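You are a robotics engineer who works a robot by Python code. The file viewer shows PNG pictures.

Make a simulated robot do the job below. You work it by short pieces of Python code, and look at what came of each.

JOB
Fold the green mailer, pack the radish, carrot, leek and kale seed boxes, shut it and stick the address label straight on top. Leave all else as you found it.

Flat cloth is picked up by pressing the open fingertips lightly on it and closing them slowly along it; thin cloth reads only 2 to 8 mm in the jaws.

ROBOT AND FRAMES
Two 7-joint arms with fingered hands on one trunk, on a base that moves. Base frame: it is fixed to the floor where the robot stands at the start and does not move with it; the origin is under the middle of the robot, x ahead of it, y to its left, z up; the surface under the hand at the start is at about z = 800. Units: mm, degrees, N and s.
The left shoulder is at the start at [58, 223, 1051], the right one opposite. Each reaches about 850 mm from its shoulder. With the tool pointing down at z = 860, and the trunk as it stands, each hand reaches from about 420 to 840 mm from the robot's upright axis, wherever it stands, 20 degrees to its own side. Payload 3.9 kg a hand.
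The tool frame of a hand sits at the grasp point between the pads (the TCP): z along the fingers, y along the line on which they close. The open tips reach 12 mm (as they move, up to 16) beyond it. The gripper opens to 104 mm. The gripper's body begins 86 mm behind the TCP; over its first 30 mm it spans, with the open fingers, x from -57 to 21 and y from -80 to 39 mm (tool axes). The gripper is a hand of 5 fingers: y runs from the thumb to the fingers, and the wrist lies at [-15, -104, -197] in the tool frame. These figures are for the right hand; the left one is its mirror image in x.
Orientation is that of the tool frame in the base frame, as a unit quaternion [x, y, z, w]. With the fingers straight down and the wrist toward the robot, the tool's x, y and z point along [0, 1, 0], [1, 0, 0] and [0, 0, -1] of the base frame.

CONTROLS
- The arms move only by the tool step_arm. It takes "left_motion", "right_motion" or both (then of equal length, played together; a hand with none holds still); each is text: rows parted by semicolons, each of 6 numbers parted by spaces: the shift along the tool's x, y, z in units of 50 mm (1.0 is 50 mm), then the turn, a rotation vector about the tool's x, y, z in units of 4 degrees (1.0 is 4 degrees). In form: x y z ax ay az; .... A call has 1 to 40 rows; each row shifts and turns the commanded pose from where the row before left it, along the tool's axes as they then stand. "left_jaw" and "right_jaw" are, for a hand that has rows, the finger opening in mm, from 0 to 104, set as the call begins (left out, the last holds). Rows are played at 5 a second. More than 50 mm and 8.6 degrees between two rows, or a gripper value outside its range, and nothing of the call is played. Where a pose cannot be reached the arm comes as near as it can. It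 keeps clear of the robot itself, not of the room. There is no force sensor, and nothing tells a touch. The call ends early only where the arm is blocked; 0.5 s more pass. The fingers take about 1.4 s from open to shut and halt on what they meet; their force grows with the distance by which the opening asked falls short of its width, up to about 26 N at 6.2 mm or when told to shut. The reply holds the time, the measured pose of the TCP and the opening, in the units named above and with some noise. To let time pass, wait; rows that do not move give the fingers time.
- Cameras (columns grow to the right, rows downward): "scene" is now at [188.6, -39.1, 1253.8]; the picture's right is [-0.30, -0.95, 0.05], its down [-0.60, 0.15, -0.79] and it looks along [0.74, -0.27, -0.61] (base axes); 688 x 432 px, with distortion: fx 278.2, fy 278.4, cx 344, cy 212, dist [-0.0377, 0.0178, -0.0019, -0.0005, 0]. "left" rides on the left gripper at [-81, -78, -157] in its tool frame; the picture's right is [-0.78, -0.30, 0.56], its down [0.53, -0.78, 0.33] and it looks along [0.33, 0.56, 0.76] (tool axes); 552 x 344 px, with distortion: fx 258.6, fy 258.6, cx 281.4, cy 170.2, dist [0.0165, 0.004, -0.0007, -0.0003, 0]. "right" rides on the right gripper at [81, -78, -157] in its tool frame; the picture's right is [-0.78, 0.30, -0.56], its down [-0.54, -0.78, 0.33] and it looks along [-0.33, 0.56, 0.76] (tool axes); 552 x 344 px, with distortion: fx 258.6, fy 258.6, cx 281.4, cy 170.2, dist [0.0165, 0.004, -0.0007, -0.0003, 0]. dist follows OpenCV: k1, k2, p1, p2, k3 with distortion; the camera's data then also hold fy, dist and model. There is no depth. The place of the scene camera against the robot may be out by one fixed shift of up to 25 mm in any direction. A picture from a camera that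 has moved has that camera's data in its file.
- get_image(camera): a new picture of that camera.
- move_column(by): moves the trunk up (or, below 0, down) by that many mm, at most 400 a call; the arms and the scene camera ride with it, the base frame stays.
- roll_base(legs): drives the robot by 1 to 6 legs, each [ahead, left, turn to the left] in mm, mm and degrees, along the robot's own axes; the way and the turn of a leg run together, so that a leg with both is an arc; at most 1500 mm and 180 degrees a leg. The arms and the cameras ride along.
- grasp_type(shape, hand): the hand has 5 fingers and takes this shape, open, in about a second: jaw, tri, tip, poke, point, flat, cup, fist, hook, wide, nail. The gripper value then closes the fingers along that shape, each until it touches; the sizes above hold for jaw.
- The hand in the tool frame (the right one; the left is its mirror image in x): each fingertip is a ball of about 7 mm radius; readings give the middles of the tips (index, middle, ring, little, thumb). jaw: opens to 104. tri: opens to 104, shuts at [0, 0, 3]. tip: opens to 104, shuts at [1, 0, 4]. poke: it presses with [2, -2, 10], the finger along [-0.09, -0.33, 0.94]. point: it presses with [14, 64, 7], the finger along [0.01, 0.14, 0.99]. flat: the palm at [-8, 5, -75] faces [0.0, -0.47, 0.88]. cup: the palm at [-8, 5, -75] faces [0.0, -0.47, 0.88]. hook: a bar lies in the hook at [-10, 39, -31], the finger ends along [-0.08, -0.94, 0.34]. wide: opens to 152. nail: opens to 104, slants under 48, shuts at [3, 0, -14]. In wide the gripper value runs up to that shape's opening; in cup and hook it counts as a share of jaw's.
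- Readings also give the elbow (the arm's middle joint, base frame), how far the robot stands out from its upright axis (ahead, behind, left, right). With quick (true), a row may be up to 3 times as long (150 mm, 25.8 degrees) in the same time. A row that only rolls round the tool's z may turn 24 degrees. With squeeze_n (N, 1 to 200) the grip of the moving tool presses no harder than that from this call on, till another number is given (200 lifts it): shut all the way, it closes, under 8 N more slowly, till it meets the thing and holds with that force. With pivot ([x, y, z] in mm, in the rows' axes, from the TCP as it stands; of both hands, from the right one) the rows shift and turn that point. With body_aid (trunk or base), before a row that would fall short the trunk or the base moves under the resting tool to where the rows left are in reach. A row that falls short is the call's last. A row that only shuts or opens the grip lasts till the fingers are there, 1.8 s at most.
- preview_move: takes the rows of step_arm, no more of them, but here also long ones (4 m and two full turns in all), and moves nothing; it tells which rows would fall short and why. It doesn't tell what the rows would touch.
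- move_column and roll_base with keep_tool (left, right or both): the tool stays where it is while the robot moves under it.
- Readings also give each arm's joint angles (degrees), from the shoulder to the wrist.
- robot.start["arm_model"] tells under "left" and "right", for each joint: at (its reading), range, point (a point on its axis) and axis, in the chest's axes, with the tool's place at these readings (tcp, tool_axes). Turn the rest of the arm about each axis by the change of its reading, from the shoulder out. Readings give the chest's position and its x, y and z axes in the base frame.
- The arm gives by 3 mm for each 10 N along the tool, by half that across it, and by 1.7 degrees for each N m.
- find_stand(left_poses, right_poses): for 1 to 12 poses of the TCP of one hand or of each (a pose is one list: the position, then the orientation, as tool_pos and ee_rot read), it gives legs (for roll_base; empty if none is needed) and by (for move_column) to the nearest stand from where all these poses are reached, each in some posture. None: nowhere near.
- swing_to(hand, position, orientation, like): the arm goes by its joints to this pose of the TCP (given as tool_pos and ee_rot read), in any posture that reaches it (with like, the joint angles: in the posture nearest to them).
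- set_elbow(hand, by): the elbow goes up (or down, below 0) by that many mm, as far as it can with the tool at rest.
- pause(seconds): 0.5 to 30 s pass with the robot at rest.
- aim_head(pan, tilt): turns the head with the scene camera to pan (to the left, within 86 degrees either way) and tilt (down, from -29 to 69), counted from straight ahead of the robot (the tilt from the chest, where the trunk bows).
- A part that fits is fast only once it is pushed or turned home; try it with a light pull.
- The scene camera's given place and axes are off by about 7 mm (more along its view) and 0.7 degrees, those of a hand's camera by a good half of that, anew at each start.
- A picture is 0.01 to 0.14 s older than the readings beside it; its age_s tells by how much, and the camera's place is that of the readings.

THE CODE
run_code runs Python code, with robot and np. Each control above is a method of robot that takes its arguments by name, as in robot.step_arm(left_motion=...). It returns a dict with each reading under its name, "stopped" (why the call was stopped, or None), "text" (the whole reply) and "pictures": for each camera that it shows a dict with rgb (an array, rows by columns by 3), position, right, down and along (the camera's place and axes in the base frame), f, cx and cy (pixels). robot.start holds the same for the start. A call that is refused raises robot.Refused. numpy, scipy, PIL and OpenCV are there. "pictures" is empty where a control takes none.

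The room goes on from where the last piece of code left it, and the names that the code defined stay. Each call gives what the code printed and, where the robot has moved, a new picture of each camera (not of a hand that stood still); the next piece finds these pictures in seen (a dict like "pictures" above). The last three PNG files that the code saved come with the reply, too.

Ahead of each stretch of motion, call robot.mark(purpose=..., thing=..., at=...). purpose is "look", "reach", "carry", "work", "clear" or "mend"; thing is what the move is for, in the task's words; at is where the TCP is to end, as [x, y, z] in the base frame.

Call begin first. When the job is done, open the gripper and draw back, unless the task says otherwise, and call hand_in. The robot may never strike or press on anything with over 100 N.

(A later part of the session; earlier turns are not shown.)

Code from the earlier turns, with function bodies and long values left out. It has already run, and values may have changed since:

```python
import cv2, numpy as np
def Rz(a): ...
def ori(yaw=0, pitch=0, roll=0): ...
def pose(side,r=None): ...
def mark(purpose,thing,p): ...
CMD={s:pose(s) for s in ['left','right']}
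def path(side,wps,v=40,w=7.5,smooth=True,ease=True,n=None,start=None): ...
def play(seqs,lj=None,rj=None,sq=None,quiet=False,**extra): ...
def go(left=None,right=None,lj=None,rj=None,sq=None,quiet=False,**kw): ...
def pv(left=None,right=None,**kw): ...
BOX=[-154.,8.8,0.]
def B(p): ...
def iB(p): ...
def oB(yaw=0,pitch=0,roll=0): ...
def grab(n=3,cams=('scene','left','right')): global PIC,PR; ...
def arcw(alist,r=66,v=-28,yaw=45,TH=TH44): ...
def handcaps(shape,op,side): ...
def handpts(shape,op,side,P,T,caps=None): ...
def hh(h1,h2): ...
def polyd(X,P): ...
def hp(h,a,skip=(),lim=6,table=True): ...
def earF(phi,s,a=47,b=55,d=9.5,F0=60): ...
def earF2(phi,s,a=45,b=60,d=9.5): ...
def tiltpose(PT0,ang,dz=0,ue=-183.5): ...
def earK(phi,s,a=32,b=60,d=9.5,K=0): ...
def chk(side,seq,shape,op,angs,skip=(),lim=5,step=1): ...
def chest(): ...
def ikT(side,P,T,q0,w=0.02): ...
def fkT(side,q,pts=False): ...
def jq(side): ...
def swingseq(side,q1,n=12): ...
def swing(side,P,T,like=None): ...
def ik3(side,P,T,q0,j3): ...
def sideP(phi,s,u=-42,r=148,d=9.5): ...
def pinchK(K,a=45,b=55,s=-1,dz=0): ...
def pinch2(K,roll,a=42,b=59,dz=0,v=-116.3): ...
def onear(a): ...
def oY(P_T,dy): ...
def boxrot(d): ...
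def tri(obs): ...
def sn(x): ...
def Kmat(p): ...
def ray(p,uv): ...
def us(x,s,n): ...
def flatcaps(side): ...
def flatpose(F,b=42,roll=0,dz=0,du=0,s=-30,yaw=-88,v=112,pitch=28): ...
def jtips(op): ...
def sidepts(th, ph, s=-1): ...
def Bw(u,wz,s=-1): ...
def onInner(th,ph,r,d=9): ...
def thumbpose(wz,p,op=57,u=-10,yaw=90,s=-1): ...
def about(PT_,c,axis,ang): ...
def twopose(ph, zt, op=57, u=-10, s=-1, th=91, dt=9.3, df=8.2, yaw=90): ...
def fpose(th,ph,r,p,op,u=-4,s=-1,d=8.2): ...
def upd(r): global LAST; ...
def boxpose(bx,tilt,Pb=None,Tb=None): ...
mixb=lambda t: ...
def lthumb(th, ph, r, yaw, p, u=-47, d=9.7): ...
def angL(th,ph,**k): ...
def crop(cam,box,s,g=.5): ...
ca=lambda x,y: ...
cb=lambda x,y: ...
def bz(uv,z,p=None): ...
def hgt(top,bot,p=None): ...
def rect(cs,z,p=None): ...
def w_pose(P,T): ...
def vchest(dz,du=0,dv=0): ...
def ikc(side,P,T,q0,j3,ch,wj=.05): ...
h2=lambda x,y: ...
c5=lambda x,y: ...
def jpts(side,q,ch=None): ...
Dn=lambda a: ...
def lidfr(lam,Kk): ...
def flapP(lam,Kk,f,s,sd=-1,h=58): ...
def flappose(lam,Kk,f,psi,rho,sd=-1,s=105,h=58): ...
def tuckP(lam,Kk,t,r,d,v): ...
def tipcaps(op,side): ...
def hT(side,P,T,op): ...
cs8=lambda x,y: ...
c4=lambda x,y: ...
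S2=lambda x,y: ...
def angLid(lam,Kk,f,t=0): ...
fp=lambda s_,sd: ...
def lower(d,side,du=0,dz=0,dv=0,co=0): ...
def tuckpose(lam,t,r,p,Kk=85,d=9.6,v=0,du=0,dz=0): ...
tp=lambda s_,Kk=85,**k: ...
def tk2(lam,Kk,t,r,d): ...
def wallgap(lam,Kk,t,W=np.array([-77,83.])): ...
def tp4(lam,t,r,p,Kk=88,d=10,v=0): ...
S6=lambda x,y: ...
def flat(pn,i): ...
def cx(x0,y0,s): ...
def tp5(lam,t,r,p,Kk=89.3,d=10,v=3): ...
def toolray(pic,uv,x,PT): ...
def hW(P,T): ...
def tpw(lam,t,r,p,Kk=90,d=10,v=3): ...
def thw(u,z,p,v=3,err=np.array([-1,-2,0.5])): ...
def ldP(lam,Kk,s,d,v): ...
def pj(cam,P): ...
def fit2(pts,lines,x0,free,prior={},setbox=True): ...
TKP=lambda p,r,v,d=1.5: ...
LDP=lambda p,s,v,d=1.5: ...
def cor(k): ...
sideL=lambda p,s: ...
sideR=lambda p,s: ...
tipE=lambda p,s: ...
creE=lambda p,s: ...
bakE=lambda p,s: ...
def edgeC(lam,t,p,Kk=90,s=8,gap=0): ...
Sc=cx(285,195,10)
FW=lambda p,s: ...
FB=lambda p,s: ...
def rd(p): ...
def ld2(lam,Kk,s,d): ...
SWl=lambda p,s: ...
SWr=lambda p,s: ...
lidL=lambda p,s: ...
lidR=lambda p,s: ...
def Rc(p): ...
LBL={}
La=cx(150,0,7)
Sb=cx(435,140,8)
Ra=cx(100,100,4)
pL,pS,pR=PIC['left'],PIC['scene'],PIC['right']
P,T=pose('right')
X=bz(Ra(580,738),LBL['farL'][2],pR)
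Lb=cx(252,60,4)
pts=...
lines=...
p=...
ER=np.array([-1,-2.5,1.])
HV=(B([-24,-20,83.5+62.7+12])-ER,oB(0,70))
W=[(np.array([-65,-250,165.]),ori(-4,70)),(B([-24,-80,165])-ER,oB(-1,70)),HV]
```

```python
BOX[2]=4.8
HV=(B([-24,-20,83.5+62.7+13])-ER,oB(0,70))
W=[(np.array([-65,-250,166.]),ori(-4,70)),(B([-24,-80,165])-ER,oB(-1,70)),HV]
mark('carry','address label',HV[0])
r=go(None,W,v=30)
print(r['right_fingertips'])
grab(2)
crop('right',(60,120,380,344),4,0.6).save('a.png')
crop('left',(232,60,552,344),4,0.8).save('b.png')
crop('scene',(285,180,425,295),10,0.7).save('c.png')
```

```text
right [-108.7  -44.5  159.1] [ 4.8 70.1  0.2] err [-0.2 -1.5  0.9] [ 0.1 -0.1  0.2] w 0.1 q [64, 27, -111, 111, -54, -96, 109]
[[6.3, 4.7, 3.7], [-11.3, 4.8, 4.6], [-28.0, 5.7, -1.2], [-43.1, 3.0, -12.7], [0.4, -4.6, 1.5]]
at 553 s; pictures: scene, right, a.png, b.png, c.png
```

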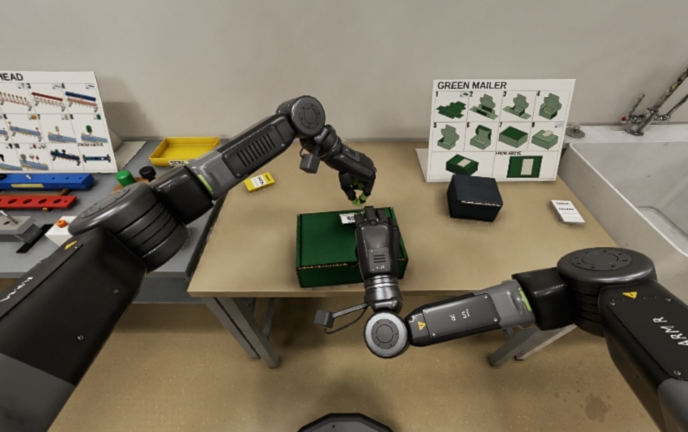

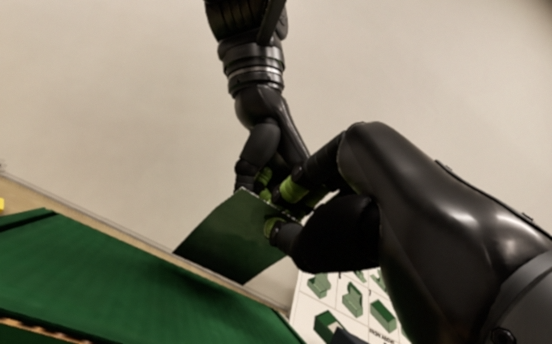

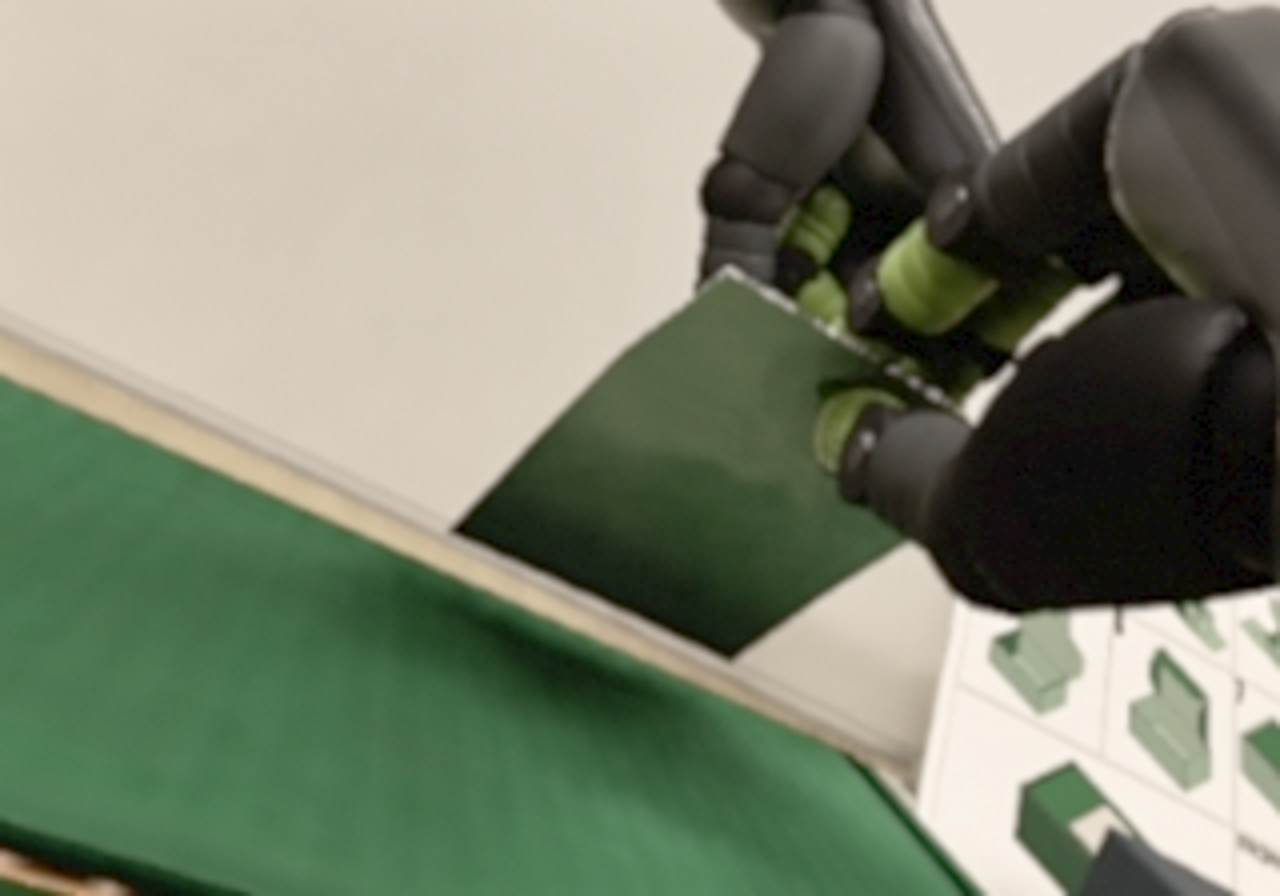

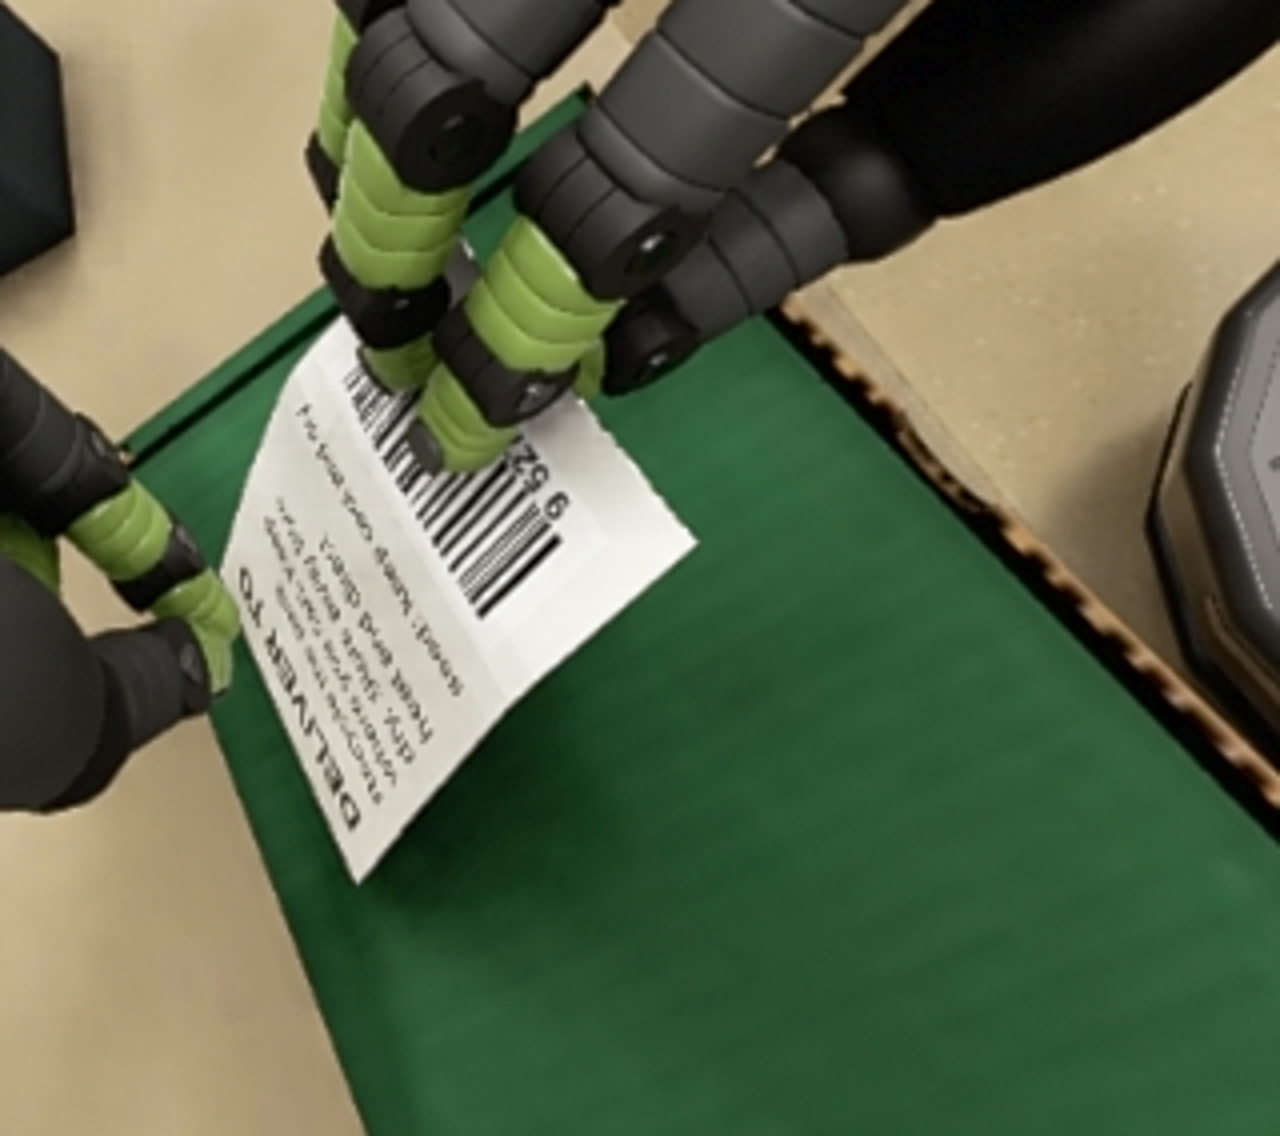

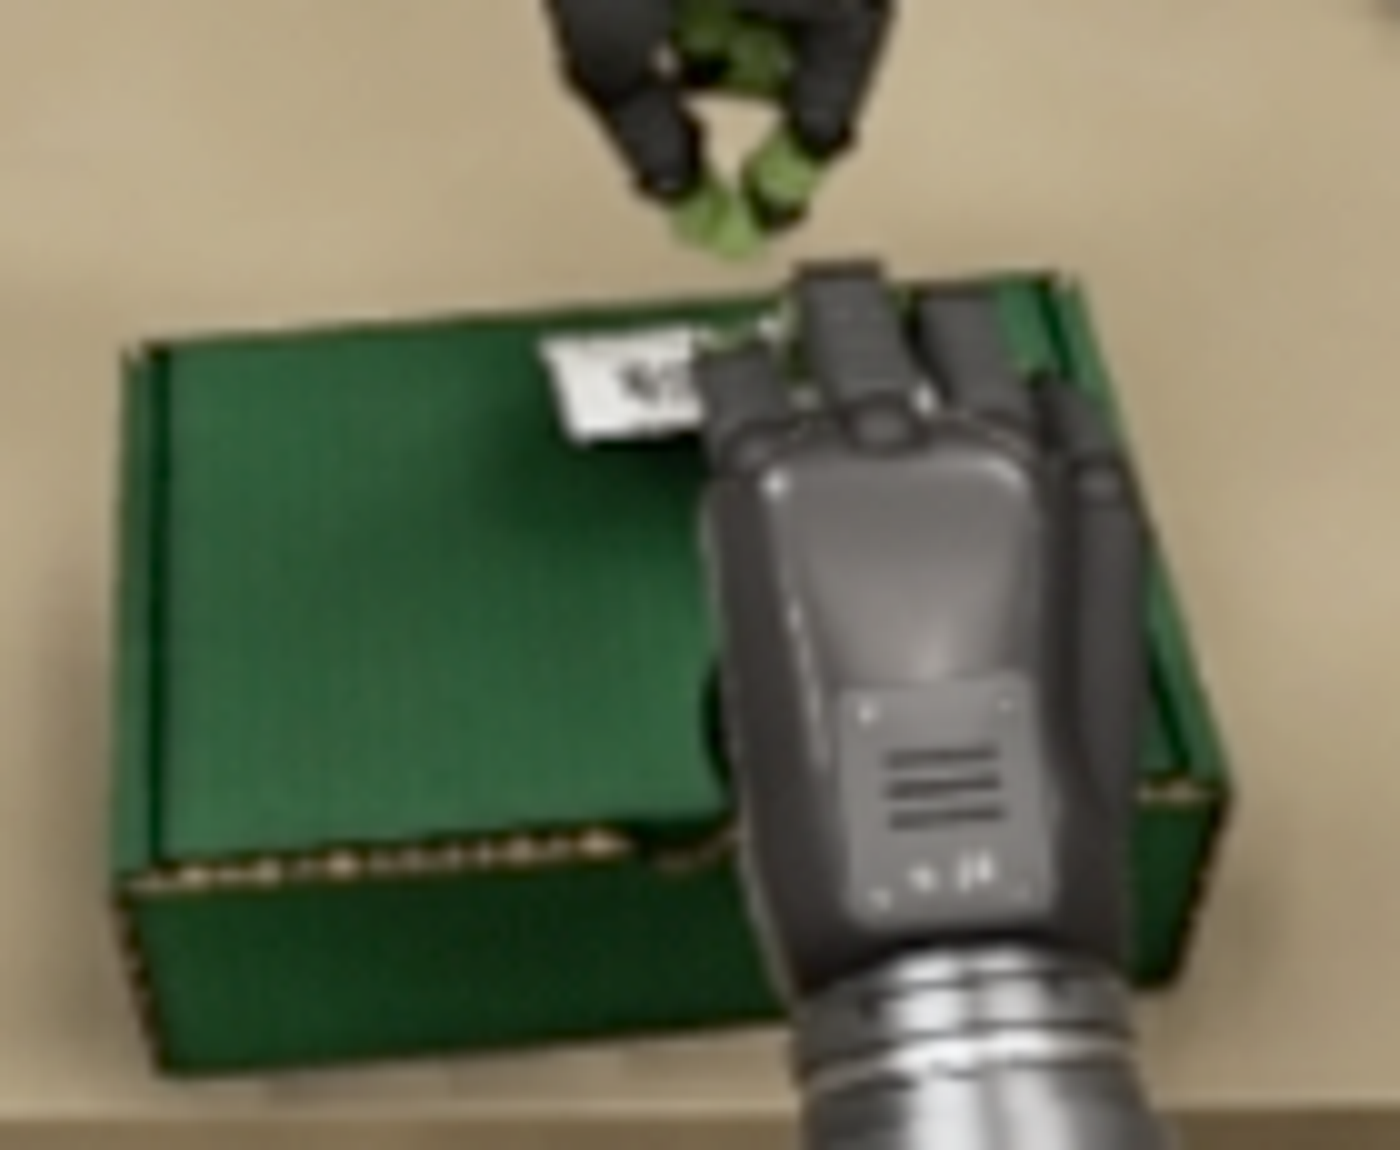

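```python
La=cx(232,60,4);Ra=cx(60,120,4);Sb=cx(285,180,10)
pL,pS,pR=PIC['left'],PIC['scene'],PIC['right']
P,T=pose('right');print('TCP',iB(P))
for n,o in [('farL',[(pL,La(358,884)),(pR,Ra(451,529))]),('farR',[(pL,La(218,575)),(pR,Ra(731,659))]),('kinkL',[(pL,La(510,705)),(pR,Ra(625,352))]),('nearL',[(pL,La(698,542)),(pR,Ra(728,268))]),('nearL3',[(pL,La(698,542)),(pR,Ra(728,268)),(pS,Sb(575,443))])]:
    X,e=tri(o);LBL[n]=iB(X);print(n,iB(X).round(1),e,'tool',(T.T@(X-P)).round(1))
print('nearR',iB(bz(La(465,240),LBL['nearL'][2],pL)),'kinkR',iB(bz(La(290,378),LBL['kinkL'][2],pL)),'farR',iB(bz(La(218,575),LBL['farL'][2],pL)))
print('lid back in left cam',iB(bz(La(212,712),83.4,pL)),iB(bz(La(368,1132),83.4,pL)),'front',iB(bz(La(1280,845),83.4,pL)),iB(bz(La(880,440),83.4,pL)))
print('lid back in right cam',iB(bz(Ra(0,376),83.4,pR)),iB(bz(Ra(850,755),83.4,pR)))
```

```text
TCP [-23.12798076 -19.07930668 159.1       ]
farL [56.4 20.8 93.9] [1.5, 1.5] tool [ 39.6 -34.2  97.1]
farR [ 58.9 -54.8  93.1] [1.0, 1.0] tool [-36.  -34.1  99.5]
kinkL [  1.9  19.2 143.5] [1.4, 1.4] tool [38.2 -6.2 29. ]
nearL [-32.5  18.7 161.9] [1.2, 1.2] tool [37.8 -0.6 -9.6]
nearL3 [-33.1  18.9 161.3] [1.2, 1.4, 0.9] tool [ 38.   -1.3 -10. ]
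nearR [-31.5725415  -39.11435764 161.87563431] kinkR [  8.04282574 -51.30494955 143.4581196 ] farR [ 58.75115457 -53.23449439  93.88451427]
lid back in left cam [ 78.57428599 -29.00440214  83.4       ] [79.03509286 59.52147671 83.4       ] front [-70.02393954  71.52288492  83.4       ] [-69.32572188  -4.43436921  83.4       ]
lid back in right cam [ 68.69290358 108.02875075  83.4       ] [  65.02136826 -101.69565312   83.4       ]
at 553 s; pictures: none, as the robot has not moved
```

```python
ER=np.array([-0.4,-1.5,0.9])
W=[(B([u,-19,z])-ER,oB(-1.3,p_)) for u,z,p_ in [(-19,153,70),(-18.8,149,70),(-27,139.5,68),(-32.8,128,65),(-35,117,60),(-35.4,110.5,56.5)]]
EL=pose('left')[0]-CMD['left'][0];print(EL)
LP=(B([45,-19,104])-EL,CMD['left'][1])
s1=path('right',W,v=7,w=2.5);s2=path('left',[LP],n=len(s1)-3)
print(len(s1),hp(handpts('jaw',0,'right',W[-1][0]+ER,W[-1][1]),angLid(0,88,87,88),lim=12),hh(handpts('jaw',0,'right',*W[-1]),hT('left',*LP,0)))
mark('carry','address label',W[-1][0])
r=play({'right':list(s1),'left':[CMD['left']]*3+list(s2)})
grab(2)
crop('right',(60,120,380,344),4,0.6).save('a.png')
crop('left',(232,0,552,344),3,0.8).save('b.png')
crop('scene',(285,180,425,295),10,0.7).save('c.png')
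print(iB(pose('left')[0]),iB(pose('right')[0]))
```

```text
[0.75848975 3.68398573 0.9       ]
11 {('th', 'L'): 10, ('th', 'T'): 11} (57, 'midT', 'idx')
right [-121.3  -46.   109.4] [ 3.8 56.6 -0.1] err [-0.8 -2.1 -0.2] [-0.1 -0.1  0.2] w 0.1 q [61, 27, -109, 113, -43, -94, 106]
left [-41.4 -41.  103. ] [-87.8  -0.2   0.1] err [ 0.2  1.4 -0.1] [ 0.2 -0.1 -0.1] w 0.0 q [74, 10, -71, 56, 94, -67, -50]
[ 44.22158746 -21.27148839 103.        ] [-35.84664348 -19.5749057  109.4       ]
at 556 s; pictures: scene, right, left, a.png, b.png, c.png
```

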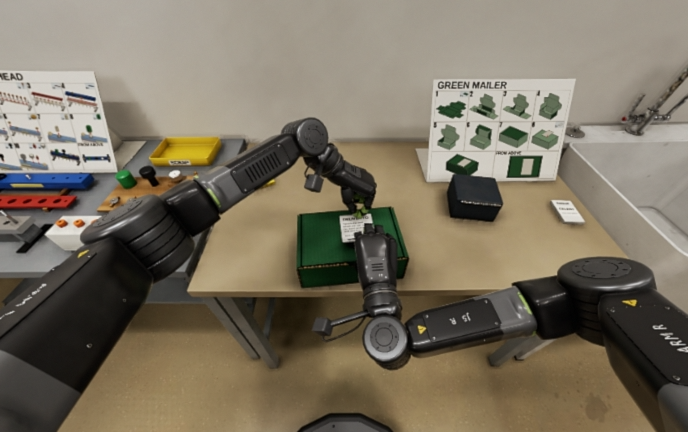

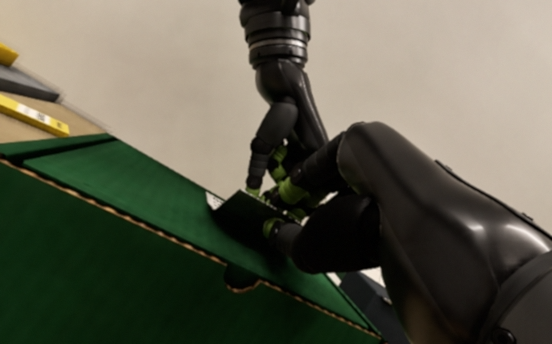

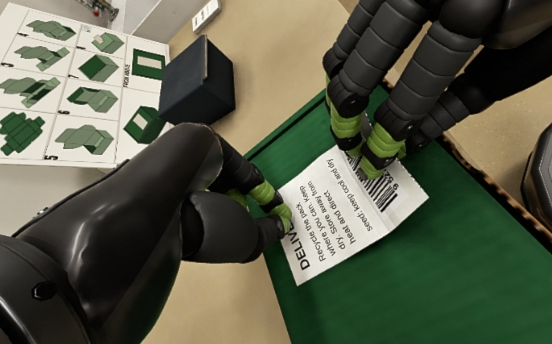

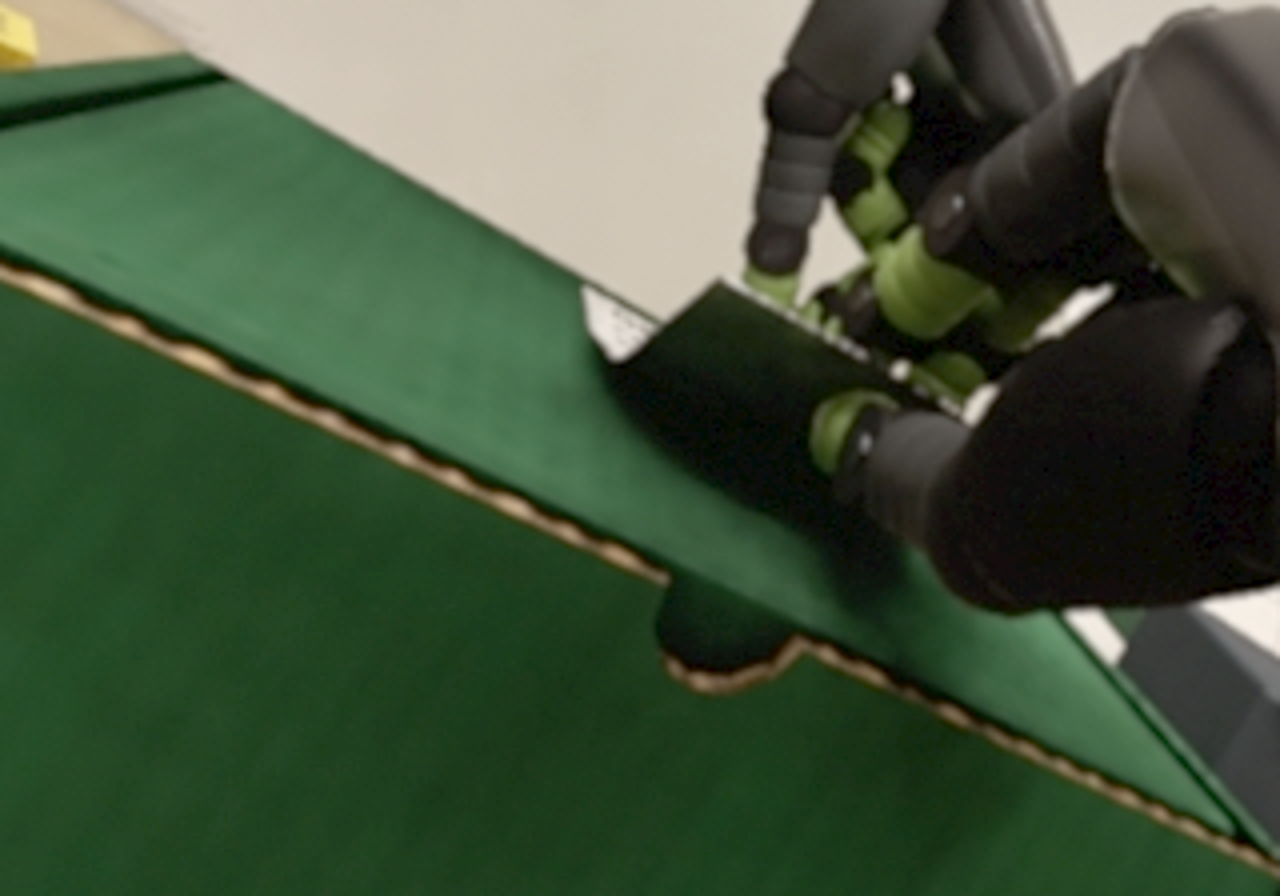

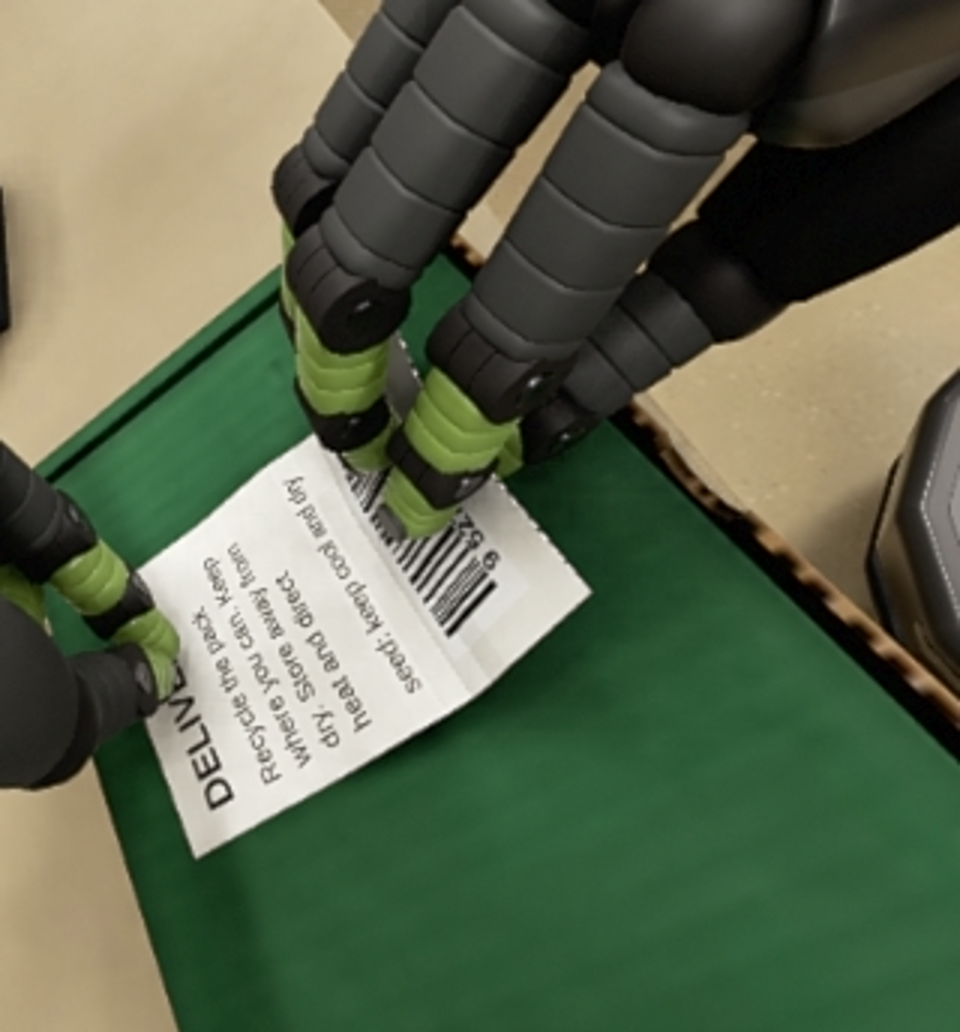

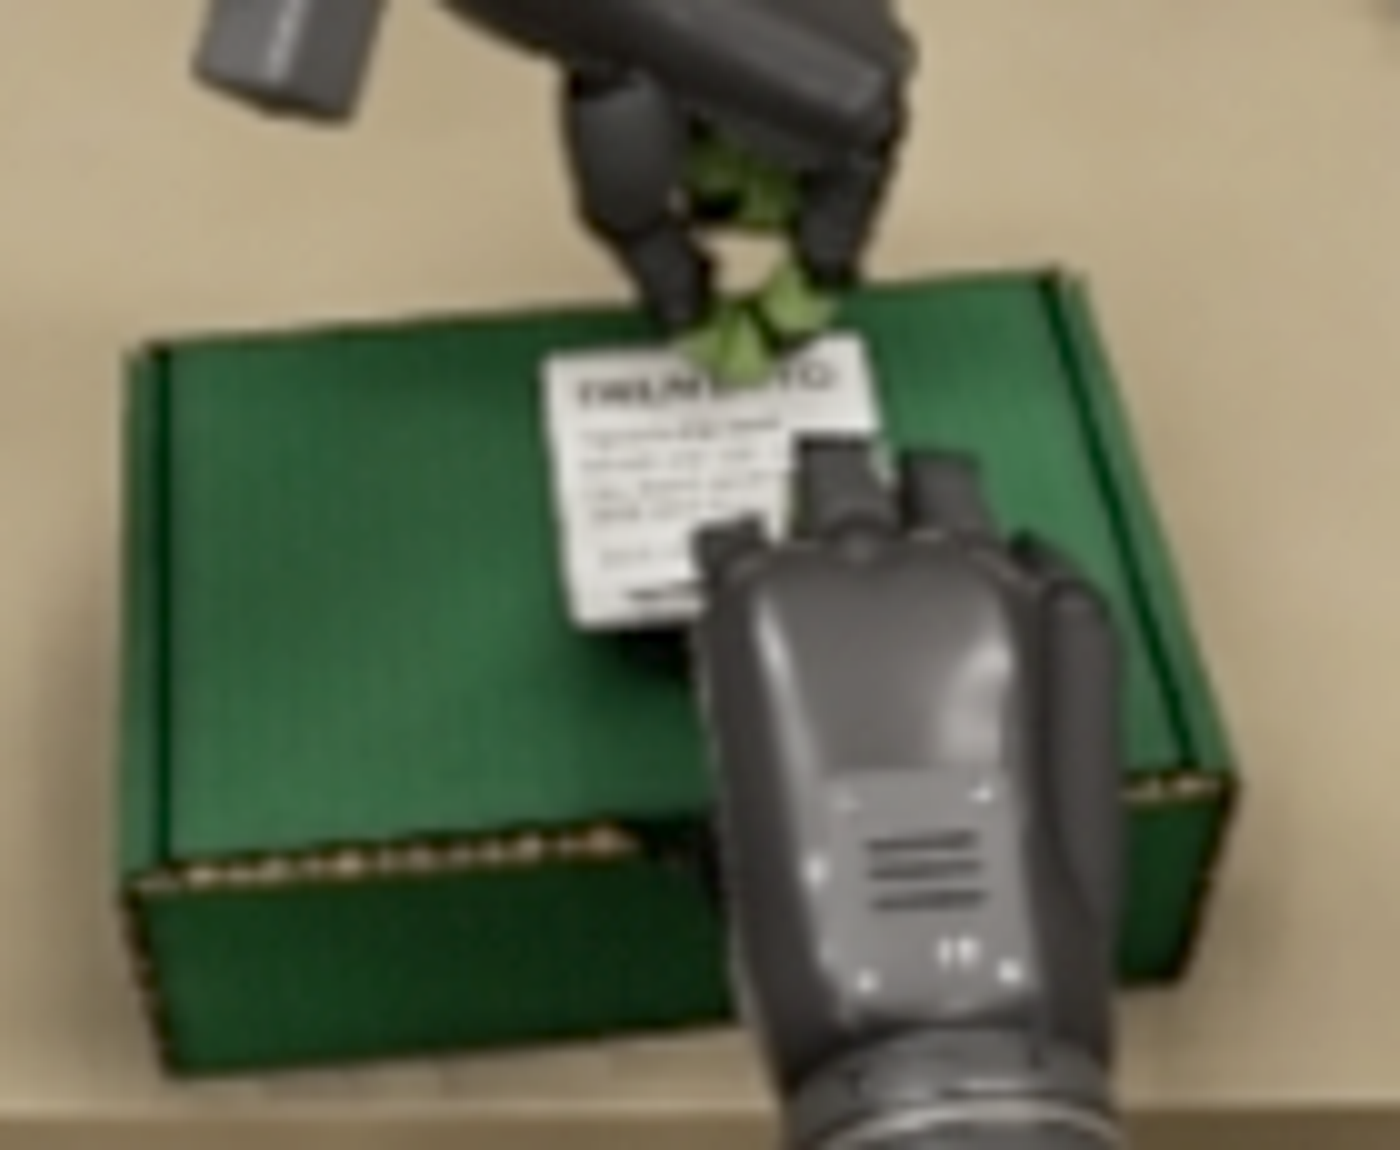

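```python
La=cx(232,0,3);pL=PIC['left'];pS=PIC['scene']
def ln(pic,c,a_,b_,z=83.5):
    p_,q_=iB(bz(c(*a_),z,pic)),iB(bz(c(*b_),z,pic));d=q_-p_;return p_[:2].round(1).tolist(),q_[:2].round(1).tolist(),round((np.degrees(np.arctan2(d[1],d[0]))+45)%90-45,1)
for n,a_,b_ in [('lab far',(197,858),(147,733)),('lab left',(197,858),(340,772)),('lab right',(140,568),(205,520)),('lid back',(95,760),(180,1030)),('lid right',(48,482),(280,292)),('lid front',(610,420),(960,762))]: print(n,ln(pL,La,a_,b_))
for n,a_,b_ in [('lab far',(545,355),(860,334)),('lab left',(545,355),(556,500)),('lid back',(172,346),(1035,278)),('lid left',(172,346),(172,850))]: print('scene',n,ln(pS,Sb,a_,b_))
print(tri([(pL,La(472,698)),(PIC['right'],cx(60,120,4)(615,362))]))
```

```text
lab far ([60.4, 20.4], [61.5, -12.4], np.float64(1.9))
lab left ([60.4, 20.4], [19.5, 19.2], np.float64(1.6))
lab right ([45.3, -55.7], [21.5, -56.1], np.float64(1.0))
lid back ([79.1, -13.9], [79.0, 49.8], np.float64(0.0))
lid right ([64.0, -104.4], [-30.3, -106.1], np.float64(1.0))
lid front ([-69.0, -16.6], [-69.4, 61.1], np.float64(0.3))
scene lab far ([62.3, 18.8], [61.5, -58.8], np.float64(-0.6))
scene lab left ([62.3, 18.8], [16.2, 20.1], np.float64(-1.6))
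scene lid back ([74.5, 109.5], [76.2, -105.5], np.float64(0.4))
scene lid left ([74.5, 109.5], [-71.1, 108.4], np.float64(0.4))
(array([-102.65400362,   -6.19854409,   87.30587407]), [1.4, 1.4])
at 556 s; pictures: none, as the robot has not moved
```

```python
EL=np.array([0.2,1.4,-0.1]);TL=CMD['left'][1]
def lp(u,v,z): return (B([u,v,z])-EL,TL)
mark('work','address label',lp(43,-19,91.5)[0])
r=go([lp(43.5,-19.5,96),lp(43,-19,91.5)],None,v=4)
print(r['left_fingertips'],iB(pose('left')[0]))
grab(2)
crop('right',(60,120,380,344),4,0.6).save('a.png')
crop('left',(232,0,552,344),3,0.8).save('b.png')
```

```text
left [-42.9 -38.7  95.7] [-87.8   0.1   0.1] err [0.1 1.6 4.1] [-0.1 -0.1 -0.1] w 0.0 q [73, 10, -71, 56, 94, -67, -51]
[[-2.1, 5.2, 3.9], [7.8, -1.4, -58.9], [25.1, -4.4, -67.0], [36.4, -5.7, -70.6], [4.1, -1.6, 1.9]] [ 42.92784576 -18.8004092   95.7       ]
at 558 s; pictures: scene, left, a.png, b.png
```

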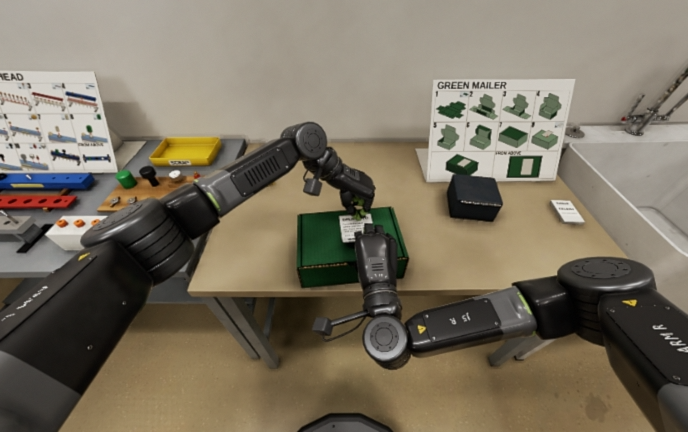

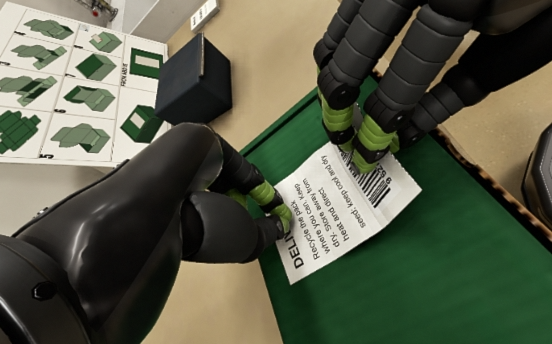

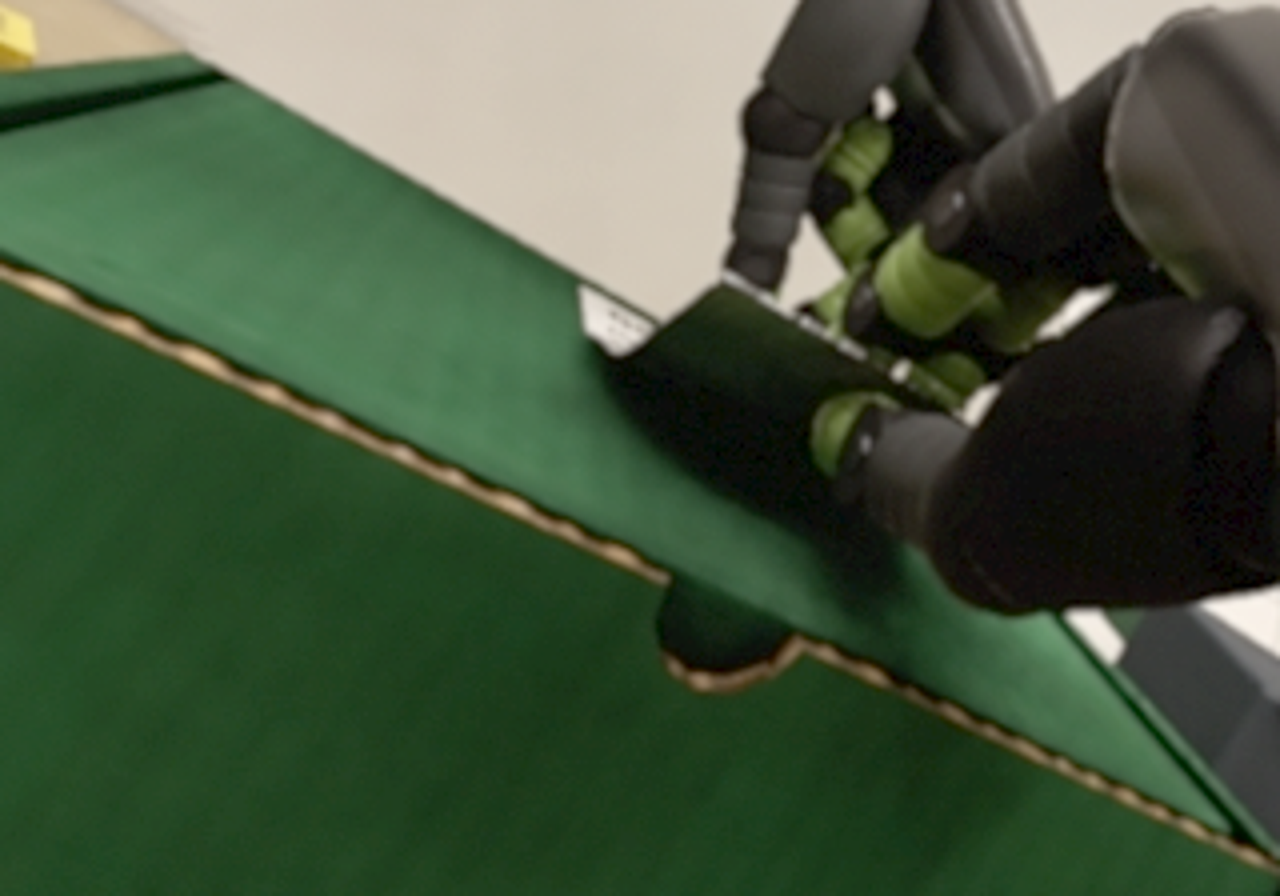

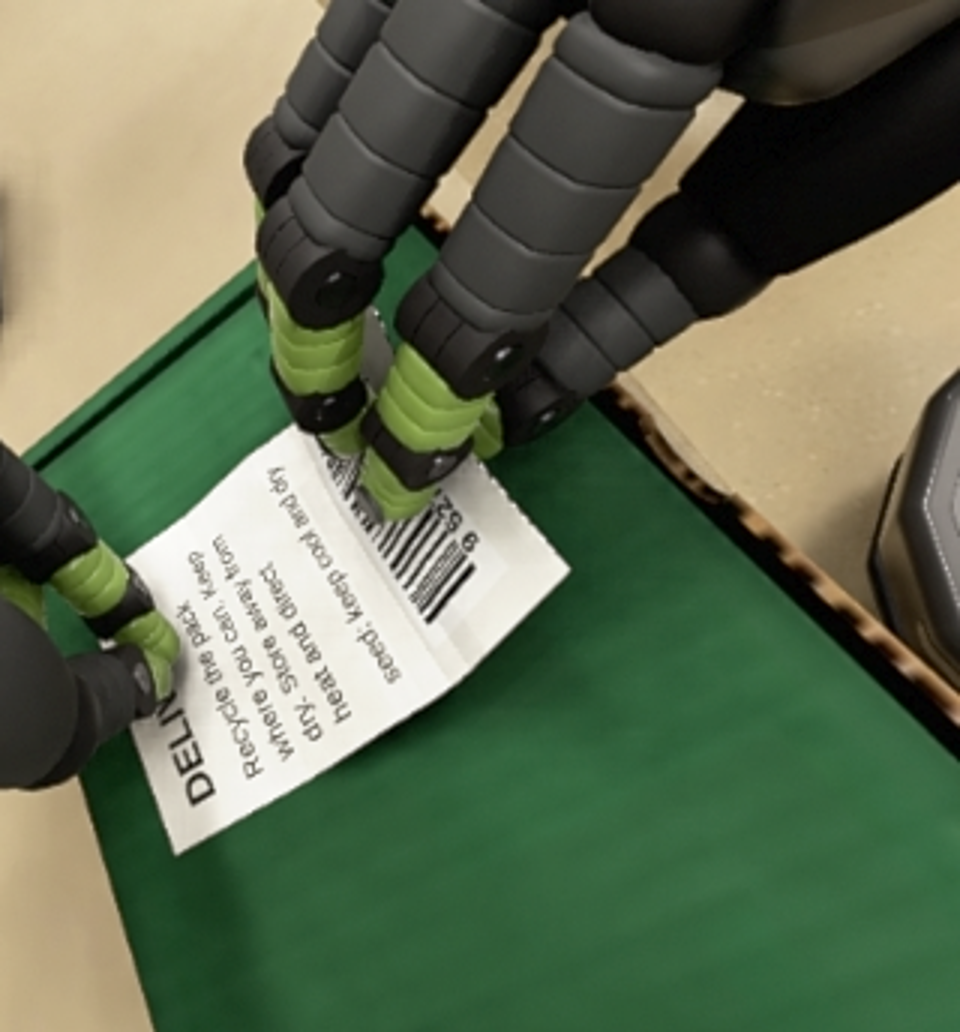

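```python
P0,T0=CMD['right'];db=Rz(BOX[2])@np.array([-0.75,0,0.66])
mark('clear','address label',P0+db*70)
play({'right':[(P0+[0,0,1.5],T0)]},rj=16,sq=200,quiet=True)
r=go(None,[(P0+db*22+[0,0,1],T0),(P0+db*70+[-8,0,-8],T0)],v=14)
grab(2)
crop('right',(60,120,380,344),4,0.6).save('a.png')
crop('left',(232,0,552,344),3,0.8).save('b.png')
crop('scene',(285,180,425,295),10,0.7).save('c.png')
```

```text
right [-182.2  -51.1  149. ] [ 3.8 56.6 -0.1] err [-1.4 -2.8  1.2] [-0.1 -0.1  0.2] w 14.8 q [56, 30, -106, 127, -48, -100, 95]
at 561 s; pictures: scene, right, a.png, b.png, c.png
```

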